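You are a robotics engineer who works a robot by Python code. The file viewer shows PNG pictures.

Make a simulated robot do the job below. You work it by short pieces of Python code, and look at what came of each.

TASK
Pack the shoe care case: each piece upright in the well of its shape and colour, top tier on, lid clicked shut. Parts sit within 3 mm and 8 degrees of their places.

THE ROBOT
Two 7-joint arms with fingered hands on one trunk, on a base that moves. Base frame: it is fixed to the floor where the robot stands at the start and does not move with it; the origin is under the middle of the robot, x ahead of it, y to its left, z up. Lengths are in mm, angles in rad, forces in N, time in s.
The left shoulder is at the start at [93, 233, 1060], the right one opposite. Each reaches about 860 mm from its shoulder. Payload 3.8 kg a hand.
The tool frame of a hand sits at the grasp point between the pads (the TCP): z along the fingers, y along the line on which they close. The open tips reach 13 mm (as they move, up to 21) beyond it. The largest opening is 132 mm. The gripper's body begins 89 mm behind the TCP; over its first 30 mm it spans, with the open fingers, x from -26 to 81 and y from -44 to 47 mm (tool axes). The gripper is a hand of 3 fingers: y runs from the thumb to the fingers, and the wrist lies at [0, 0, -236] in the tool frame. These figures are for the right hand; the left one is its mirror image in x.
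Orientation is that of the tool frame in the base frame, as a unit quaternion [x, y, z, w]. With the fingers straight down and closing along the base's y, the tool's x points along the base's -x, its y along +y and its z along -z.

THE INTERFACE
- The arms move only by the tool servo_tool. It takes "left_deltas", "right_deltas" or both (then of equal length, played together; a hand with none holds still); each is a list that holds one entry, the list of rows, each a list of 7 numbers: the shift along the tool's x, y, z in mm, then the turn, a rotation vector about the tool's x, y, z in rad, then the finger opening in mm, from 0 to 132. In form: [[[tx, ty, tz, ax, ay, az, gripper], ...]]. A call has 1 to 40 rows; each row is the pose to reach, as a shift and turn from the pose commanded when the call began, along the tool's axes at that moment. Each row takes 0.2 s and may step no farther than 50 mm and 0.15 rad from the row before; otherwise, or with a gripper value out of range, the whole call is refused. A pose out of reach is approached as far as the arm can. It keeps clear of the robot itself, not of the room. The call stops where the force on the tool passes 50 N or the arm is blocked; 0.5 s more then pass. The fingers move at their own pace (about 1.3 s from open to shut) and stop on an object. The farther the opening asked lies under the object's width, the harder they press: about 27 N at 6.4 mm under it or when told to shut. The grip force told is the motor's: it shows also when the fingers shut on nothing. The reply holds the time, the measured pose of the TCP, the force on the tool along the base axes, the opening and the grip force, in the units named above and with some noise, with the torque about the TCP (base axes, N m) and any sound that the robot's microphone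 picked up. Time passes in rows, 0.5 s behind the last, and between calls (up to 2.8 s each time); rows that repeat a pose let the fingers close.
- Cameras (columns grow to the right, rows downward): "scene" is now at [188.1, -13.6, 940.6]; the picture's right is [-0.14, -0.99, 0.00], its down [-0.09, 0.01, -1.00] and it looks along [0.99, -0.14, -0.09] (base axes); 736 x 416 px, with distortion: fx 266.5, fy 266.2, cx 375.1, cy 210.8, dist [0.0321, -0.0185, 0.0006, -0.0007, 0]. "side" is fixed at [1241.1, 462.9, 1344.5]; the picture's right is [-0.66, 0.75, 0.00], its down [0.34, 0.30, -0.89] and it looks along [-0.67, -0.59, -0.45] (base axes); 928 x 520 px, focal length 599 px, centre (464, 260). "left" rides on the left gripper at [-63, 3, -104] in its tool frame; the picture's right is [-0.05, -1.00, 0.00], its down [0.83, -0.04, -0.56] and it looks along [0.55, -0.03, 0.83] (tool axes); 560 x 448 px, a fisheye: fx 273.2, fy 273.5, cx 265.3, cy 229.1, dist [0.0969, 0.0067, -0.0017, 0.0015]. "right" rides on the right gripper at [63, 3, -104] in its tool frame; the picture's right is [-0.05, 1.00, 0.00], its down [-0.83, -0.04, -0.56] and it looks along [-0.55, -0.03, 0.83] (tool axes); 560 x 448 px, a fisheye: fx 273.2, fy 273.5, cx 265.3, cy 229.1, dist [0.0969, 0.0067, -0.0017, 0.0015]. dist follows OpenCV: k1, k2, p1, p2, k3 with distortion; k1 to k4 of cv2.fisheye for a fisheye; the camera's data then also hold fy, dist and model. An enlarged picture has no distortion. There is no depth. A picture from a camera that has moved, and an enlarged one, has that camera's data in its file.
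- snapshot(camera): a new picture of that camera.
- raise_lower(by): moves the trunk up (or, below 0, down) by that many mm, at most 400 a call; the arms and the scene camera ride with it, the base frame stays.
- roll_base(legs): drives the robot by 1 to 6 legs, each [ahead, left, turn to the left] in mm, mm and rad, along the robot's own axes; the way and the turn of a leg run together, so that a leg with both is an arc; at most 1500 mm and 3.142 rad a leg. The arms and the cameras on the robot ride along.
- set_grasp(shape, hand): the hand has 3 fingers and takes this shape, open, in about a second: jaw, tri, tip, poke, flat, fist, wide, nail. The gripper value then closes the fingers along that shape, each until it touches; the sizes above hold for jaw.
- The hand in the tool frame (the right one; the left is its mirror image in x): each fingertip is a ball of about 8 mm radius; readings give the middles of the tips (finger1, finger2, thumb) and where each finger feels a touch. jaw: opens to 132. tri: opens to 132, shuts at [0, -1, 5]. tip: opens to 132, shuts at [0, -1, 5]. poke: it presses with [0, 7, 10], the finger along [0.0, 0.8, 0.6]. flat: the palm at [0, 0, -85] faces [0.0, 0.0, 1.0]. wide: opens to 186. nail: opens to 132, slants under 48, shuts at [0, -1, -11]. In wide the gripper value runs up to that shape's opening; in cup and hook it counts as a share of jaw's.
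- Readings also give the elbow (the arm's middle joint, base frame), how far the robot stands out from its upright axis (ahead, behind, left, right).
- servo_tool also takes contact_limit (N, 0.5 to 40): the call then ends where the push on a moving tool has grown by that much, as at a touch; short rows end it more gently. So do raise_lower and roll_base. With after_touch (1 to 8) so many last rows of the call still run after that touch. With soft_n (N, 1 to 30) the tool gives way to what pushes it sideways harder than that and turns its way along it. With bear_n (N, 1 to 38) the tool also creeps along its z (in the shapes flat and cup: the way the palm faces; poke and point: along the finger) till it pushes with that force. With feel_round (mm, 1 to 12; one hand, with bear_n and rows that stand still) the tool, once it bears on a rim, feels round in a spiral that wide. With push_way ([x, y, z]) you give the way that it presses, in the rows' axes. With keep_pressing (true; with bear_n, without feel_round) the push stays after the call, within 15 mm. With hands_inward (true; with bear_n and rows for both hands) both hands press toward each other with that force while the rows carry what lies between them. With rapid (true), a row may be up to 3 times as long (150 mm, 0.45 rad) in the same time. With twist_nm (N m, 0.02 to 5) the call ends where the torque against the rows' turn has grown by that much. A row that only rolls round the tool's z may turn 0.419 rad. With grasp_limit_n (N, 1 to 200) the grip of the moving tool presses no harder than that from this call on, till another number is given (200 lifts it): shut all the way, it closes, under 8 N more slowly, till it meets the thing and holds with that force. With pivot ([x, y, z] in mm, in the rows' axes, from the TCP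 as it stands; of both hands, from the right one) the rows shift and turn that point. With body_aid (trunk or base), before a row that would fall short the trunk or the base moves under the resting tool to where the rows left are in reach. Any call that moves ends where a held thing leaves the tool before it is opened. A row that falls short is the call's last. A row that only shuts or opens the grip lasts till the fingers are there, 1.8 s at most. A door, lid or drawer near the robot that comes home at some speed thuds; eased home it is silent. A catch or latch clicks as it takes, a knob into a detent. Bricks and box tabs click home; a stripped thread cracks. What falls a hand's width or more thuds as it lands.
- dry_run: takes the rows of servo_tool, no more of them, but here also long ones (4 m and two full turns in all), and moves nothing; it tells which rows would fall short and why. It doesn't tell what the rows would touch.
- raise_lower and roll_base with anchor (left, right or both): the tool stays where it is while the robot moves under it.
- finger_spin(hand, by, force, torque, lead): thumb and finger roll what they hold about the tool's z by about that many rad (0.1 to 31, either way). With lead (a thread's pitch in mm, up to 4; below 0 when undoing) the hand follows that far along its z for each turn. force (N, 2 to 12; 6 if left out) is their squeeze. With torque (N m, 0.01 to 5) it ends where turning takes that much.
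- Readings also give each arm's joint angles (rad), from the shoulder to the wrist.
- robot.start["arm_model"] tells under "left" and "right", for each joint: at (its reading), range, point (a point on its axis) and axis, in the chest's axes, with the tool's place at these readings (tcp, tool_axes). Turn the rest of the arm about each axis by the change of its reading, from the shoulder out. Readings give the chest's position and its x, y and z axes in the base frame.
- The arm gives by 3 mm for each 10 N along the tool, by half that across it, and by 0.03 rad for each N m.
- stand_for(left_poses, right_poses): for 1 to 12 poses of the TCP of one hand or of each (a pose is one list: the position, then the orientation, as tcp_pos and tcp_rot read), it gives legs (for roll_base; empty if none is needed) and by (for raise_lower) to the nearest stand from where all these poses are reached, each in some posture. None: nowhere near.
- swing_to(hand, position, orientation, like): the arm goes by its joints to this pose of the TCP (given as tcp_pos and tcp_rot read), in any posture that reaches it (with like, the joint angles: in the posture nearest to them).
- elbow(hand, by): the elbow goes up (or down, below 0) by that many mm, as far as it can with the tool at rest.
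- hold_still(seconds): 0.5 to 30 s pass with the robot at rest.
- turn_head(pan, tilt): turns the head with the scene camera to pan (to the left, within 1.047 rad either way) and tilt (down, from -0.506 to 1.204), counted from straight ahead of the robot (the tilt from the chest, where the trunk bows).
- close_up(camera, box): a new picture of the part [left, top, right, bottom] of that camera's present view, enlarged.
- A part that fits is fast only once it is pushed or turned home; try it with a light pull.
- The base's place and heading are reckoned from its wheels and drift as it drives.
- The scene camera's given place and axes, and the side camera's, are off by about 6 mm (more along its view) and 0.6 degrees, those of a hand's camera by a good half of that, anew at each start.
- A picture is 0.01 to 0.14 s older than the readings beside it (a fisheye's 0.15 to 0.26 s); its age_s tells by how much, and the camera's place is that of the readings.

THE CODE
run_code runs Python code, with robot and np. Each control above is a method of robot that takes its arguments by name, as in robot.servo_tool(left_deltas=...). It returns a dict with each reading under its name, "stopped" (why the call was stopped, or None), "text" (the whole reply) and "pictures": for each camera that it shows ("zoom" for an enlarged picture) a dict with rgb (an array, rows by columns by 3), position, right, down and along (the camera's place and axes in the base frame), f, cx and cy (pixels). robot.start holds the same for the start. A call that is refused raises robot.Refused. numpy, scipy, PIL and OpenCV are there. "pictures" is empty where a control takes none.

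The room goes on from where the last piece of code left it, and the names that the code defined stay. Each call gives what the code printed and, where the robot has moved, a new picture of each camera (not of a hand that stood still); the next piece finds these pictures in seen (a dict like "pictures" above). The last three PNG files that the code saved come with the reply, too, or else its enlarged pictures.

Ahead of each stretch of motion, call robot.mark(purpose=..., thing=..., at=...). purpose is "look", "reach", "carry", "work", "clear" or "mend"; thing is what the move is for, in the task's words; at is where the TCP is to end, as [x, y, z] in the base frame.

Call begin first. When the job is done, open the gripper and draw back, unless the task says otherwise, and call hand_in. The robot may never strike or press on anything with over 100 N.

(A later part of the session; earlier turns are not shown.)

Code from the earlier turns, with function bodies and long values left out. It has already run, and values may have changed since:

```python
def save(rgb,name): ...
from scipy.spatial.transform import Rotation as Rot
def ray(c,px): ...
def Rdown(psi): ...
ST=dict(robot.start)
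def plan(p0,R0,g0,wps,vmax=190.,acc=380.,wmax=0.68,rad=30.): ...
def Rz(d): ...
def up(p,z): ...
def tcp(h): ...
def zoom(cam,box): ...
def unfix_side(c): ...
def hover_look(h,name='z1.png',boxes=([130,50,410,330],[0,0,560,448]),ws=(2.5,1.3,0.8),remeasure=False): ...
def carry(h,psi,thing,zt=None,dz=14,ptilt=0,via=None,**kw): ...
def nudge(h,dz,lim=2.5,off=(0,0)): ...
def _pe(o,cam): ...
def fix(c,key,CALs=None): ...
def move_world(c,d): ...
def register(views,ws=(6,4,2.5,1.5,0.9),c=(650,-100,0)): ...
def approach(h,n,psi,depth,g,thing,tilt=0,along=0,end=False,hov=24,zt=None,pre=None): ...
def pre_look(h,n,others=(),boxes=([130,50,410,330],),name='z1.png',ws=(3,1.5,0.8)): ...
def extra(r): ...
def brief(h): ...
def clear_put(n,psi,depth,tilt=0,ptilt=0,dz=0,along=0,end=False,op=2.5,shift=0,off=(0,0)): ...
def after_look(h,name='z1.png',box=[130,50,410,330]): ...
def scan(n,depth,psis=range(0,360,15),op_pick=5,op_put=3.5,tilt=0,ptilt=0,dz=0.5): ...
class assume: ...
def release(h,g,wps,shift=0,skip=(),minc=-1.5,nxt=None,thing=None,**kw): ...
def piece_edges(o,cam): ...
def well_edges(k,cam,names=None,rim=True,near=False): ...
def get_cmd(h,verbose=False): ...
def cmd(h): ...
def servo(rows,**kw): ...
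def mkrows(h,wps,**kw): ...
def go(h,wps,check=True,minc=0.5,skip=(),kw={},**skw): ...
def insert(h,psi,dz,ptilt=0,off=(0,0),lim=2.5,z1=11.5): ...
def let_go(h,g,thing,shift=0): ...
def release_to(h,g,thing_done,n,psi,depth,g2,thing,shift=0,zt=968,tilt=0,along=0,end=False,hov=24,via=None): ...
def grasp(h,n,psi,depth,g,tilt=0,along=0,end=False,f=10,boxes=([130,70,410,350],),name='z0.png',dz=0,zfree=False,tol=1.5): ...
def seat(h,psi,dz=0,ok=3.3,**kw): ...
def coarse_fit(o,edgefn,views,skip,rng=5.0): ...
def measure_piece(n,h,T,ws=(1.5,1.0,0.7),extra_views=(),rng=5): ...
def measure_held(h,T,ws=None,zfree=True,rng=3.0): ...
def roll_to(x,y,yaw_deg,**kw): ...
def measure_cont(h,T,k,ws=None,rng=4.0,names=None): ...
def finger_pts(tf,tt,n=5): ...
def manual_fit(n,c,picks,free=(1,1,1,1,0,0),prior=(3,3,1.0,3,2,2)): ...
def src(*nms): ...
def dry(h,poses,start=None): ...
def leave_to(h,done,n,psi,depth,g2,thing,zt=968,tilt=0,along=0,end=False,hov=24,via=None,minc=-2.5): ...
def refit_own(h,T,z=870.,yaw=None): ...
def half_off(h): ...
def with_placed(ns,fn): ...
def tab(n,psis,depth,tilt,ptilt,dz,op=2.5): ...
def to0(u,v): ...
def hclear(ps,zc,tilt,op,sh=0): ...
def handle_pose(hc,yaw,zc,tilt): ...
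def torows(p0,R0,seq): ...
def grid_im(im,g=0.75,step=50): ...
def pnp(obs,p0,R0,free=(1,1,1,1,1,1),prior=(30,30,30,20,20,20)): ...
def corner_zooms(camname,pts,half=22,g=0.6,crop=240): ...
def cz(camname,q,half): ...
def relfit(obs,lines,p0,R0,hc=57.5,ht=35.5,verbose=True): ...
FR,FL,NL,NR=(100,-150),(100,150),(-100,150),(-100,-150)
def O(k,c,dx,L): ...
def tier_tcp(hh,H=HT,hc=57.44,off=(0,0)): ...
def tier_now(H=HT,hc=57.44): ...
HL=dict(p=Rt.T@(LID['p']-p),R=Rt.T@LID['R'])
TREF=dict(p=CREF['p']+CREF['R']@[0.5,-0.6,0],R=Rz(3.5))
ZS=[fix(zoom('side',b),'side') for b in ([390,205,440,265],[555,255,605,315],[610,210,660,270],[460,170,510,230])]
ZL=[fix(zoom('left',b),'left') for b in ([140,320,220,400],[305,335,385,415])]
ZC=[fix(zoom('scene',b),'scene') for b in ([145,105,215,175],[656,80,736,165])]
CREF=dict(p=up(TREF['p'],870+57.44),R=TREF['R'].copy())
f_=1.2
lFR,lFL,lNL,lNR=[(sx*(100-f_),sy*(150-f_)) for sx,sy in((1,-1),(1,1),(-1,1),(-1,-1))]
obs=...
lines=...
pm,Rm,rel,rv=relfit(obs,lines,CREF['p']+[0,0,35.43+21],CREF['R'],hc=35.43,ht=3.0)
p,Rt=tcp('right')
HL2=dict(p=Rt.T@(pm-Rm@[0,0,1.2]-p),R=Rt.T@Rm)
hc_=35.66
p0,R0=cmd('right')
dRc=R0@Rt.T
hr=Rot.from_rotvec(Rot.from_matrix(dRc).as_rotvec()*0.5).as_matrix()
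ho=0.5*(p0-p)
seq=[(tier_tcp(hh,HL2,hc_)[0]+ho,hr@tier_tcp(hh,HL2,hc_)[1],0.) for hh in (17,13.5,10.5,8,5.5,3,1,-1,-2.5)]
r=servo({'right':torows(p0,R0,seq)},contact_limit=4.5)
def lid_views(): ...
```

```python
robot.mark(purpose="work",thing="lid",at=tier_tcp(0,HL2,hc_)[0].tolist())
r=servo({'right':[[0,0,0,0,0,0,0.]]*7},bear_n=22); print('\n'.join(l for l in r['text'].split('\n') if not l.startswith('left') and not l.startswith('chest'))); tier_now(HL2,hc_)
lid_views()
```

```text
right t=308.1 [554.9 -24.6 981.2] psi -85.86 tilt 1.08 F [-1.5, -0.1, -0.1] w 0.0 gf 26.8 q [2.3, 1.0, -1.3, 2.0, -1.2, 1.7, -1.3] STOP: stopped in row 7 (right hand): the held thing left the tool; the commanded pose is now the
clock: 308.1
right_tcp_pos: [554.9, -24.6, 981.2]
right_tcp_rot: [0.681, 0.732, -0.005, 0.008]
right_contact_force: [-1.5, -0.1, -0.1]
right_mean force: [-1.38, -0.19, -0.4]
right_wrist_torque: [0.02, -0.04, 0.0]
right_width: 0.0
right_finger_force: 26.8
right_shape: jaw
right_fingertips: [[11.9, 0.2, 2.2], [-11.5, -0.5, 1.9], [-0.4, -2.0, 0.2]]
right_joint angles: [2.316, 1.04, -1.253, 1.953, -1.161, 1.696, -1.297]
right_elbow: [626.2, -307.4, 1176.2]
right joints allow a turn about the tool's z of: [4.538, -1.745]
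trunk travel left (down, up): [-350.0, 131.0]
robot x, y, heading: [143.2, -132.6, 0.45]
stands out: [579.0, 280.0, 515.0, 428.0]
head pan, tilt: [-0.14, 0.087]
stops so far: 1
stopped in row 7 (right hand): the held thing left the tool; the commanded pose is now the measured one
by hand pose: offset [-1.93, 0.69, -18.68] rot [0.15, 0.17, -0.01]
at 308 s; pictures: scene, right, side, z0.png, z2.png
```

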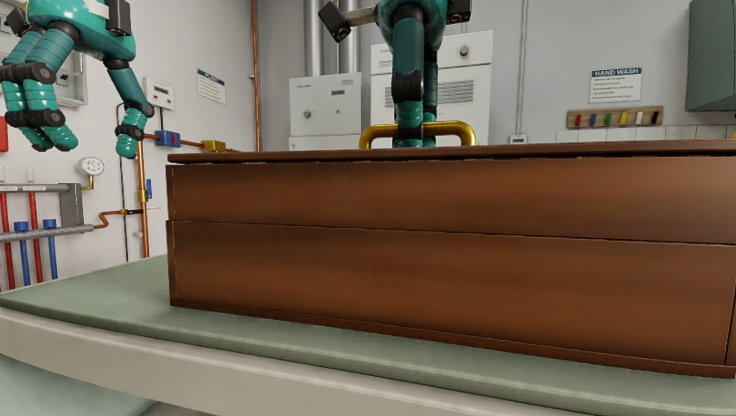

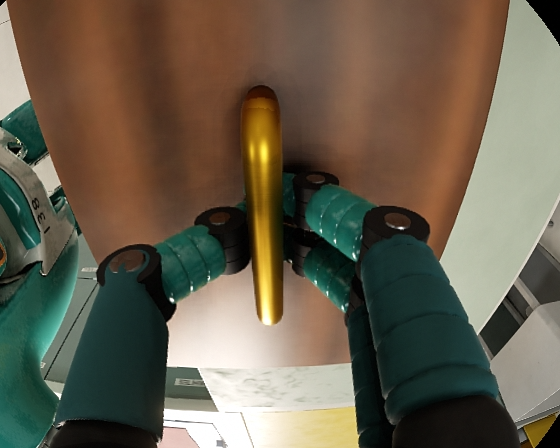

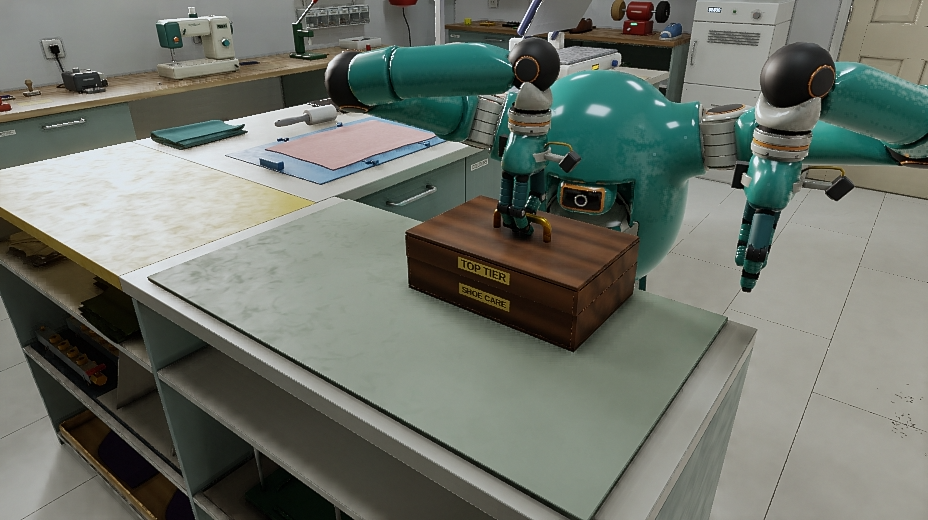

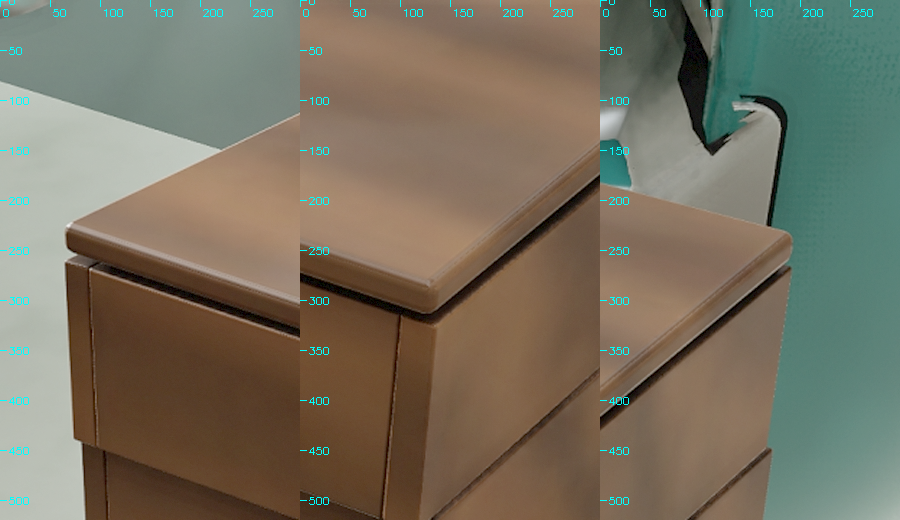

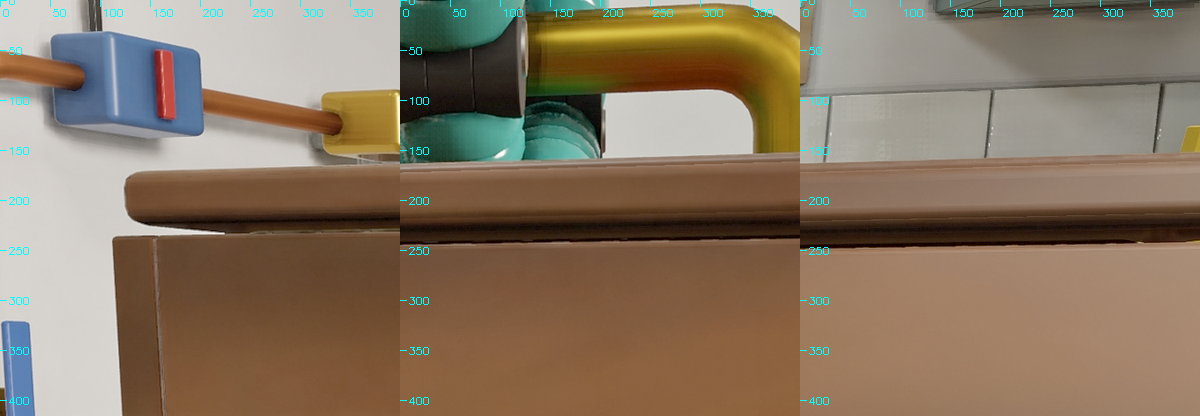

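```python
p0,R0=cmd('right'); robot.mark(purpose="work",thing="lid",at=(p0+[0.8,0,-4]).tolist())
seq=[(p0+[0.8,0,-z],R0,0.) for z in (1.5,3,4.5,6,7.5,9,10.5,12,13.5,15)]
r=servo({'right':torows(p0,R0,seq)},contact_limit=28); print('\n'.join(l for l in r['text'].split('\n') if not l.startswith('left') and not l.startswith('chest')))
lid_views()
```

```text
right t=311.0 [555.5 -23.7 982. ] psi -85.86 tilt 0.92 F [-2.5, -0.2, -1.2] w 0.0 gf 27.1 q [2.3, 1.0, -1.2, 2.0, -1.2, 1.7, -1.3] STOP: stopped in row 10 (right hand): the force on the tool changed by as much as was asked; the
   | heard: snap
clock: 311.0
right_tcp_pos: [555.5, -23.7, 982.0]
right_tcp_rot: [0.681, 0.732, 0.0, 0.008]
right_contact_force: [-2.5, -0.2, -1.2]
right_wrist_torque: [0.0, -0.05, 0.0]
right_width: 0.0
right_finger_force: 27.1
right_shape: jaw
right_fingertips: [[11.9, 0.2, 2.2], [-11.5, -0.5, 1.9], [-0.4, -2.0, 0.2]]
right_joint angles: [2.307, 1.042, -1.244, 1.962, -1.169, 1.695, -1.293]
right_elbow: [627.4, -305.1, 1175.0]
right joints allow a turn about the tool's z of: [4.538, -1.745]
trunk travel left (down, up): [-350.0, 131.0]
robot x, y, heading: [143.1, -132.6, 0.45]
stands out: [579.0, 280.0, 515.0, 429.0]
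head pan, tilt: [-0.14, 0.087]
heard: snap
stops so far: 1
stopped in row 10 (right hand): the force on the tool changed by as much as was asked; the commanded pose now lies on the row's line, as far along as the tool got
at 311 s; pictures: scene, side, z0.png, z2.png
```

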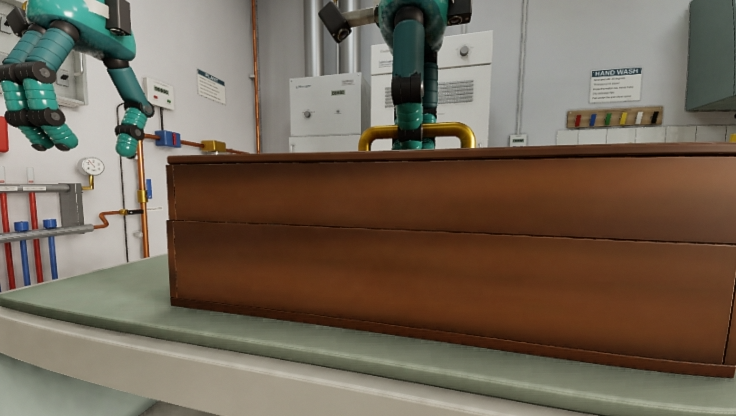

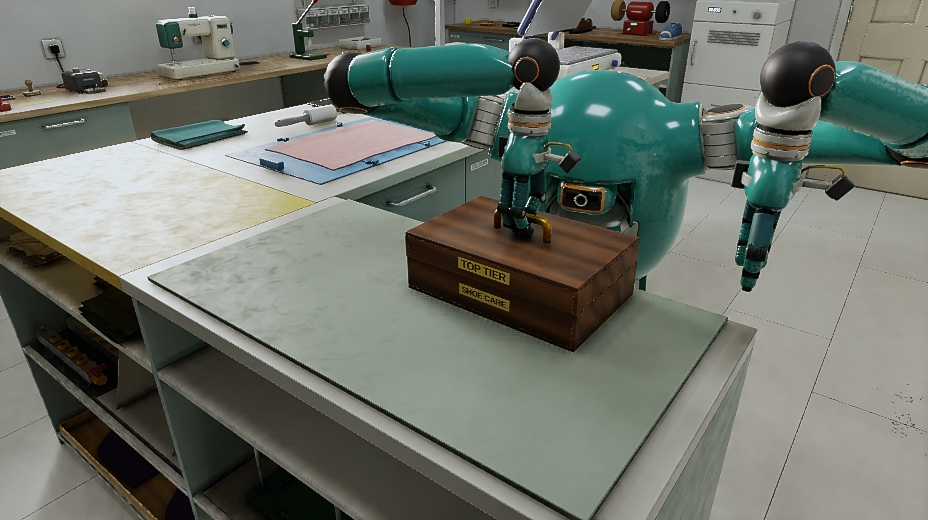

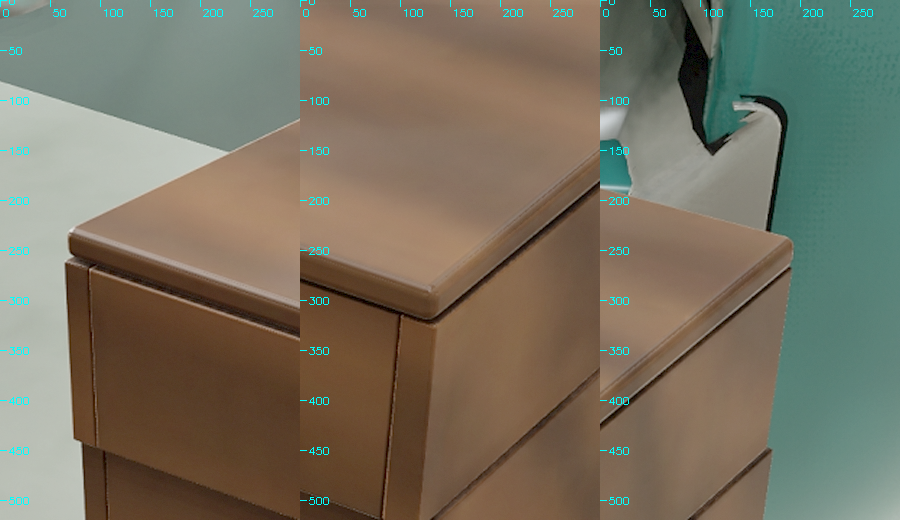

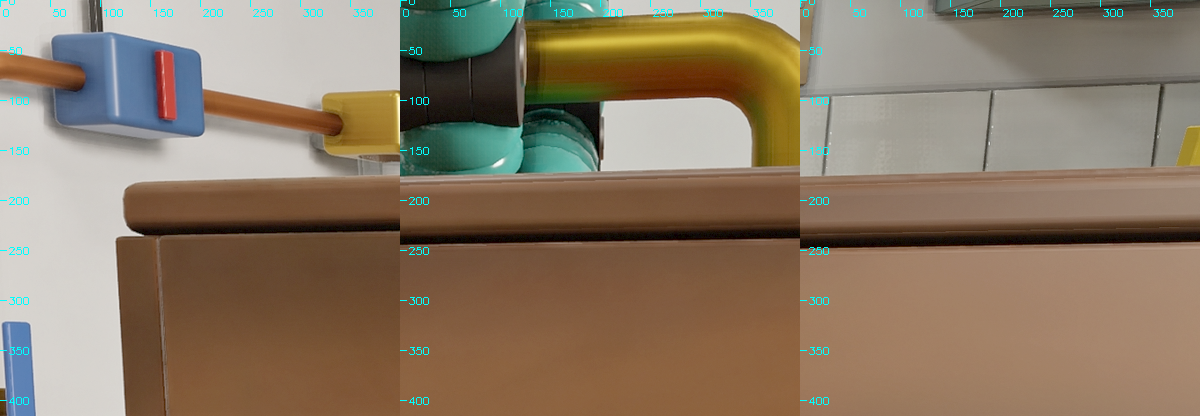

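```python
p0,R0=cmd('right'); print(p0); robot.mark(purpose="work",thing="lid",at=(p0+[0,0,3]).tolist())
seq=[(p0+[0,0,z],R0,0.) for z in np.arange(0.6,9.1,0.6)]
r=servo({'right':torows(p0,R0,seq)},contact_limit=6.0); print('\n'.join(l for l in r['text'].split('\n') if l.startswith('right_') or 'heard' in l or 'stop' in l))
lid_views()
```

```text
[556.9 -24.8 978.7]
right t=314.2 [555.6 -23.3 981.8] psi -85.70 tilt 0.98 F [-2.3, -0.3, -2.1] w 0.0 gf 26.9 q [2.3, 1.0, -1.2, 2.0, -1.2, 1.7, -1.3] STOP: stopped in row 13 (right hand): the force on the tool changed by as much as was asked; the
right_tcp_pos: [555.6, -23.3, 981.8]
right_tcp_rot: [0.68, 0.733, -0.003, 0.008]
right_contact_force: [-2.3, -0.3, -2.1]
right_wrist_torque: [0.0, -0.08, 0.01]
right_width: 0.0
right_finger_force: 26.9
right_shape: jaw
right_fingertips: [[11.9, 0.2, 2.2], [-11.5, -0.5, 1.9], [0.1, -2.1, 0.7]]
right_joint angles: [2.306, 1.04, -1.241, 1.955, -1.164, 1.703, -1.295]
right_elbow: [629.8, -303.8, 1172.9]
stops so far: 1
stopped in row 13 (right hand): the force on the tool changed by as much as was asked; the commanded pose now lies on the row's line, as far along as the tool got
at 314 s; pictures: scene, side, z0.png, z2.png
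```

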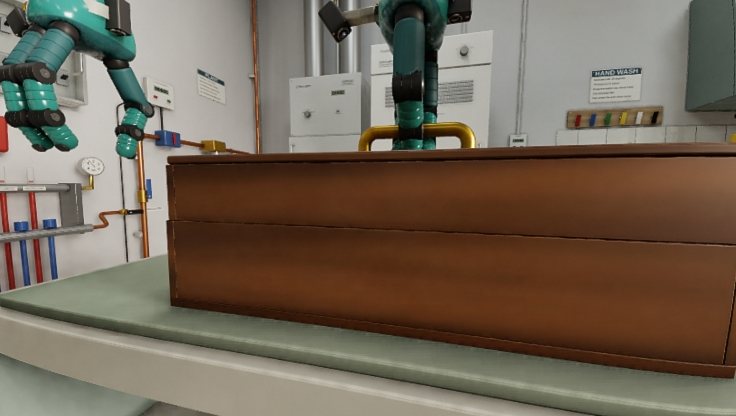

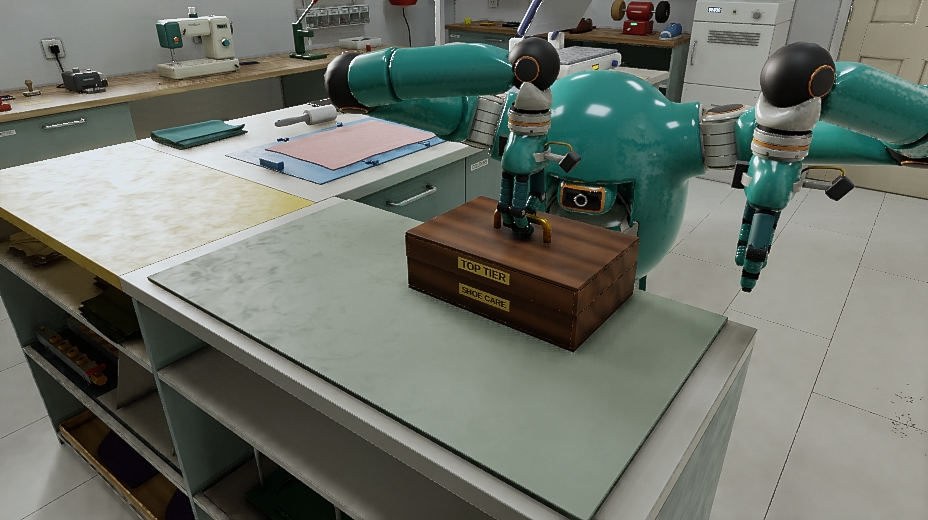

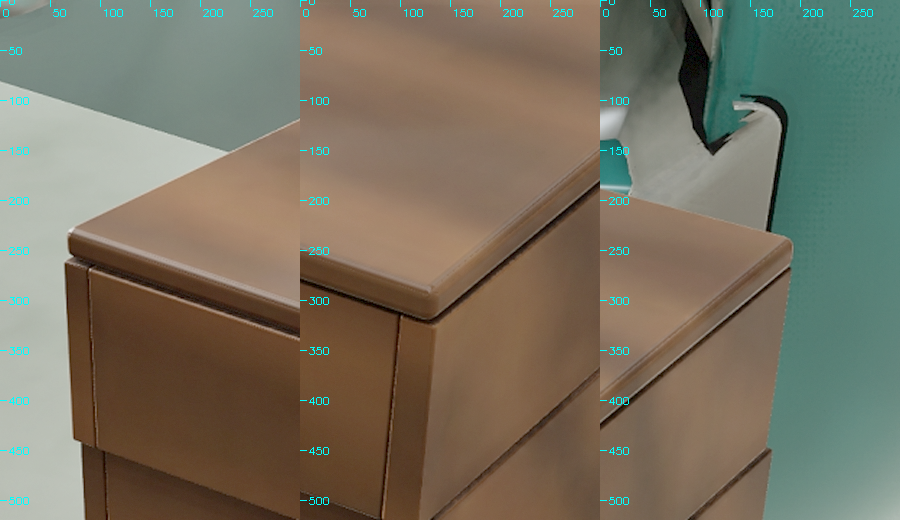

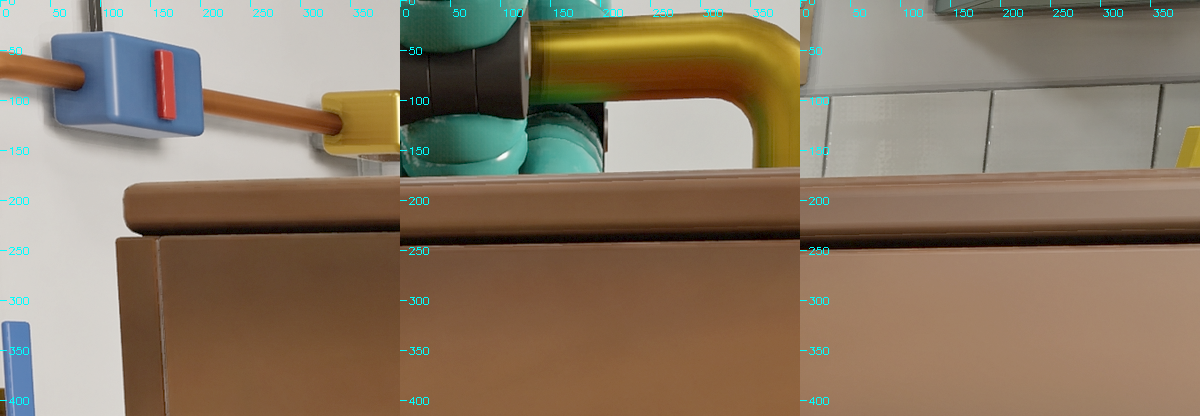

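```python
ZS=[fix(zoom('side',b),'side') for b in ([385,215,455,305],[545,270,615,360],[600,215,670,305])]
save(np.hstack([grid_im(z['rgb'][:,264:664],0.55) for z in ZS]),'z0.png')
ZL=[fix(zoom('left',b),'left') for b in ([145,285,235,375],[285,305,375,395])]
save(np.hstack([grid_im(z['rgb'],0.6) for z in ZL]),'z1.png')
ZC=[fix(zoom('scene',b),'scene') for b in ([140,145,220,240],[660,200,736,290])]
save(np.hstack([grid_im(z['rgb'][:,168:568],0.6) for z in ZC]),'z2.png')
```

```text
at 314 s; pictures: z0.png, z1.png, z2.png
```

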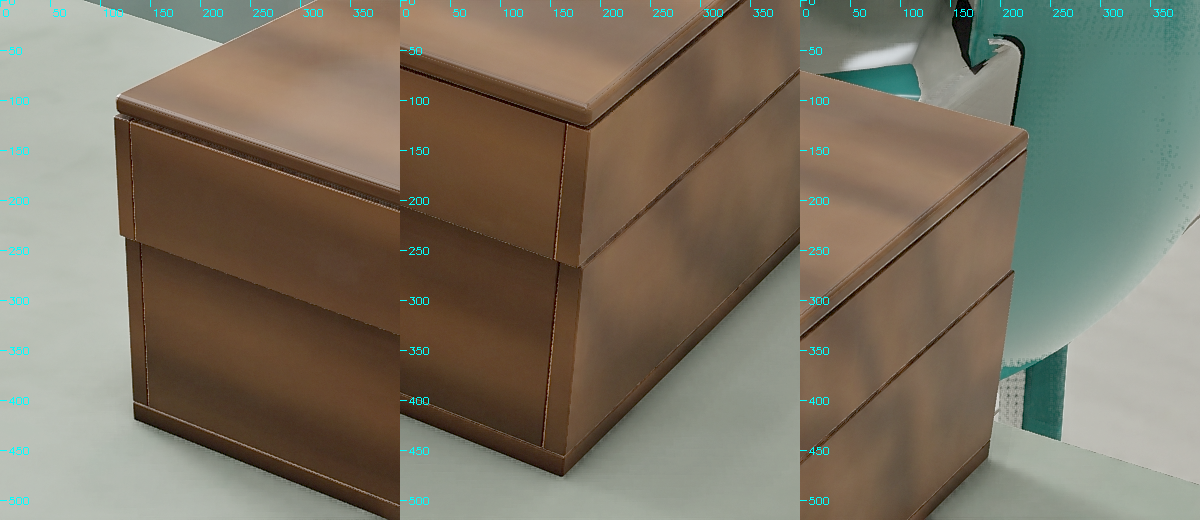

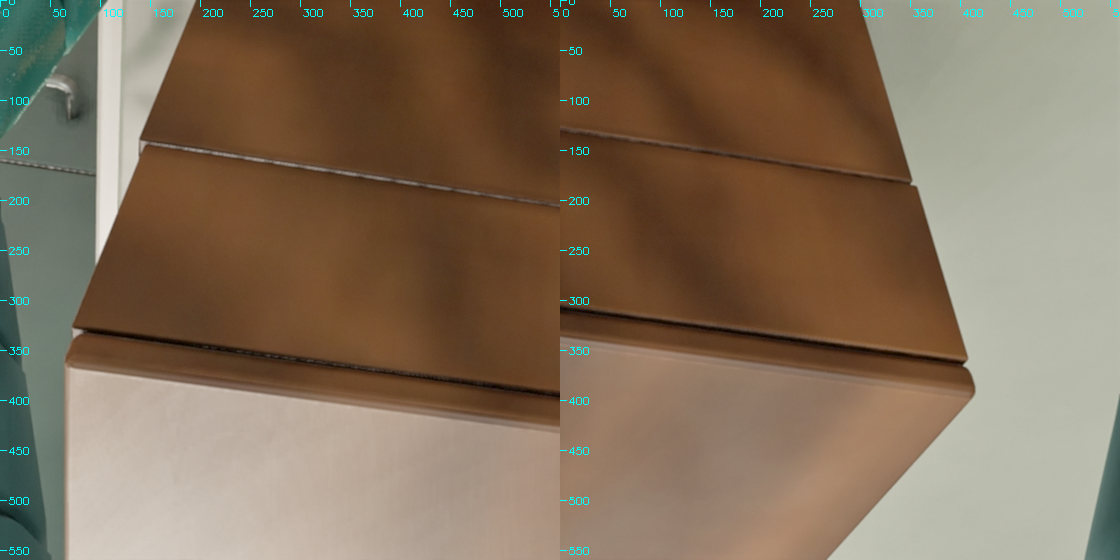

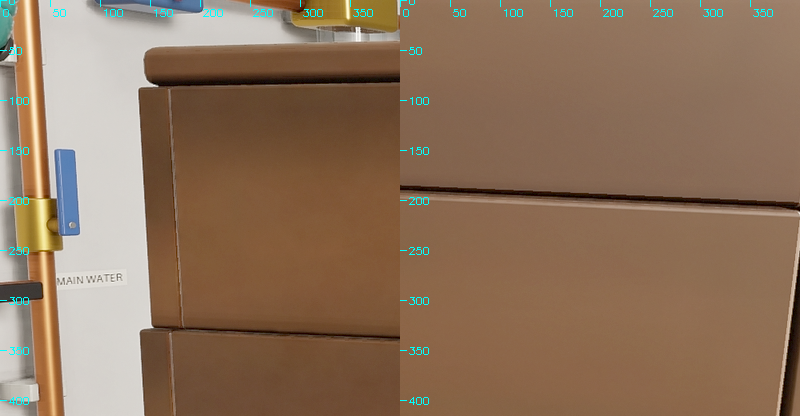

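```python
p,R=tcp('right'); p0,R0=cmd('right'); print(p,p0); END=np.array([560,-290,1040.]); robot.mark(purpose="clear",thing="lid",at=END.tolist())
r=servo({'right':torows(p0,R0,[(p+[0,0,1.5],R0,40.),(p+[0,0,4],R0,40.),(p+[0,0,6],R0,40.)])}); print(ST['right_fingertips'])
if ST['right_width']>30:
    p1,R1=cmd('right'); seq=plan(p1,R1,40.,[(up(p1,1052),None,40.),(END,Rdown(235),52.)])
    rows=torows(p1,R1,seq); tx=robot.dry_run(right_deltas=[rows])['text']; print(tx, [s[0].round(0).tolist() for s in seq])
    if tx.startswith('every'): r=servo({'right':rows})
lid_views(); save(zoom('side',[390,170,660,355])['rgb'],'z1.png')
```

```text
[555.6 -23.3 981.8] [556.9 -25.2 982. ]
right t=315.2 [555.5 -21.3 987. ] psi -85.86 tilt 0.98 F [0.6, 0.6, -0.4] w 37.9 gf 0.0 q [2.3, 1.0, -1.2, 1.9, -1.2, 1.7, -1.3] 
   e [-0.1, 2.0, -0.8][[11.6, 27.9, 5.3], [-12.0, 26.6, 5.3], [0.1, -28.9, 4.6]]
every row is in reach
right fingertips at the last pose, as now bent (base frame): [[590.0, -296.0, 1035.0], [575.0, -315.0, 1035.0], [536.0, -273.0, 1036.0]] [[555.0, -23.0, 996.0], [555.0, -23.0, 1019.0], [556.0, -38.0, 1049.0], [556.0, -75.0, 1050.0], [557.0, -112.0, 1048.0], [558.0, -149.0, 1046.0], [558.0, -186.0, 1045.0], [559.0, -224.0, 1043.0], [559.0, -259.0, 1041.0], [560.0, -282.0, 1040.0], [560.0, -290.0, 1040.0]]
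right t=317.8 [ 560.1 -287.9 1042.1] psi -124.72 tilt 0.36 F [-0.5, -0.3, -0.3] w 50.9 gf 0.0 q [2.3, 1.9, -1.1, 2.3, -0.9, 1.9, -1.1] 
   e [0.1, 2.1, 2.1]
at 318 s; pictures: scene, right, side, z0.png, z2.png, z1.png
```

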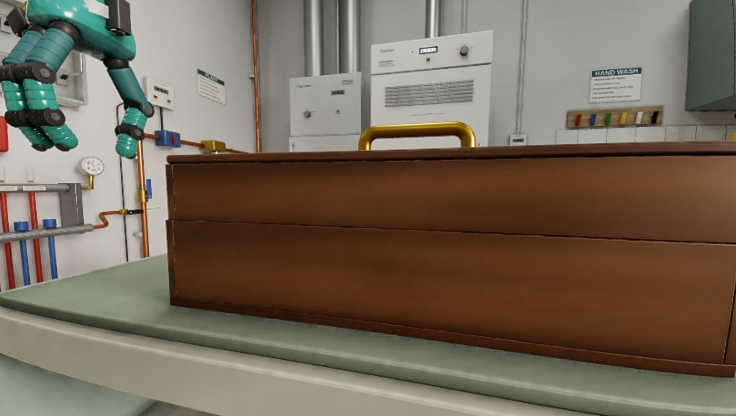

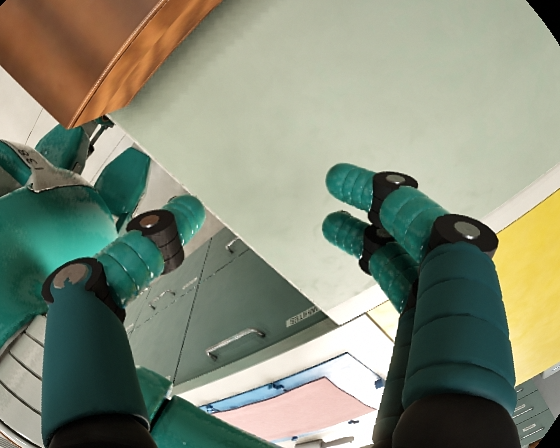

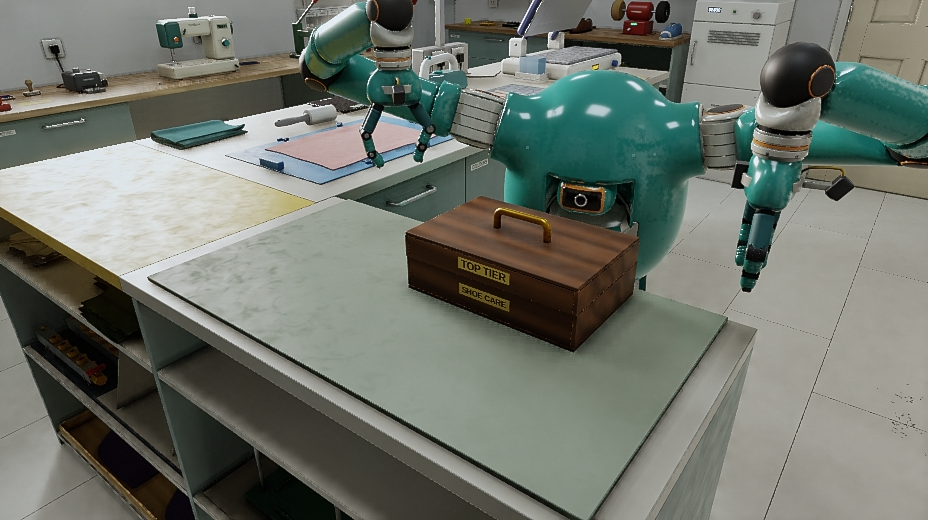

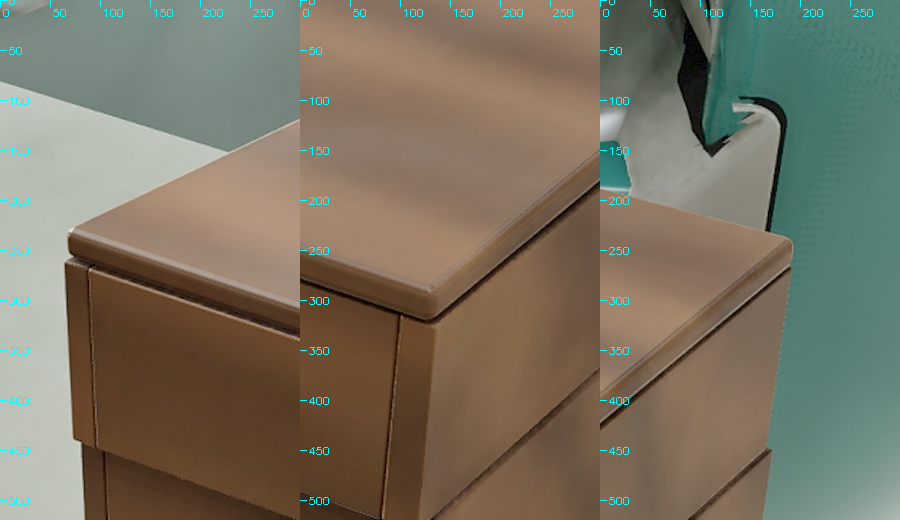

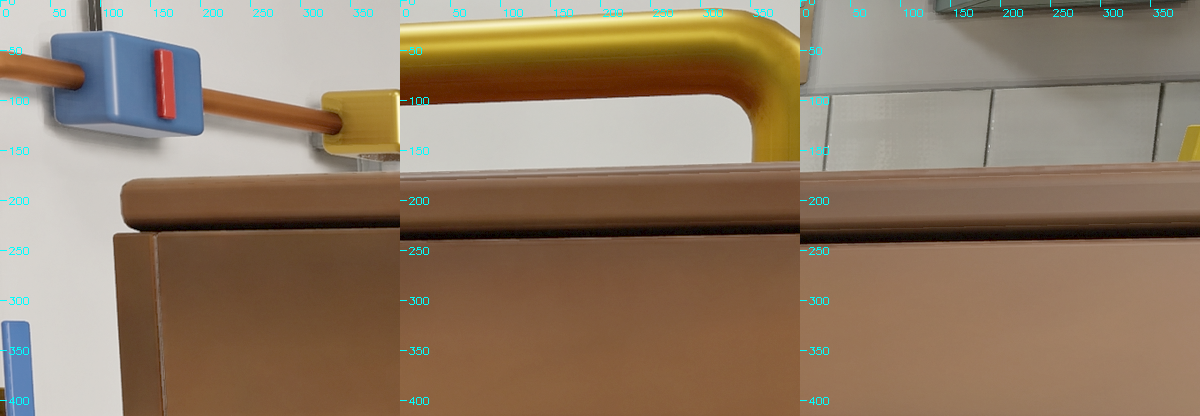

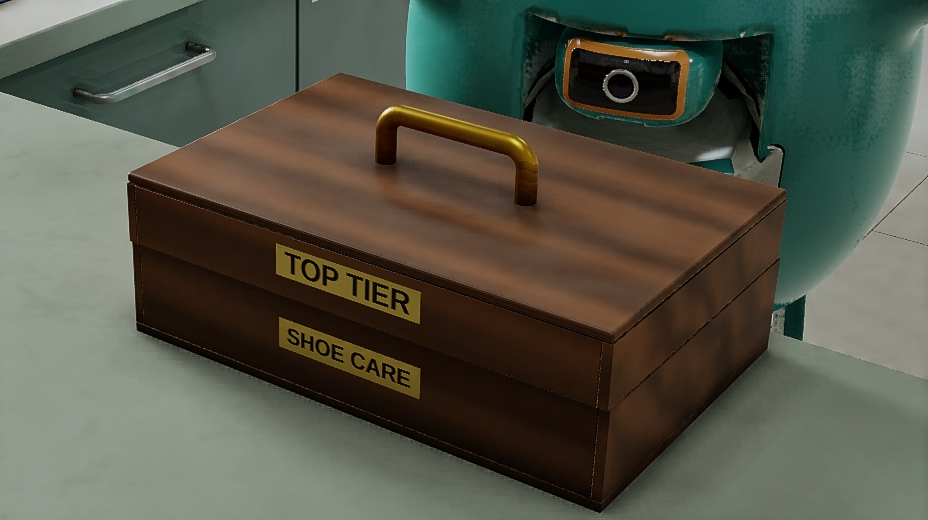

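Request:
hand_in()

```text
Handed in.
```

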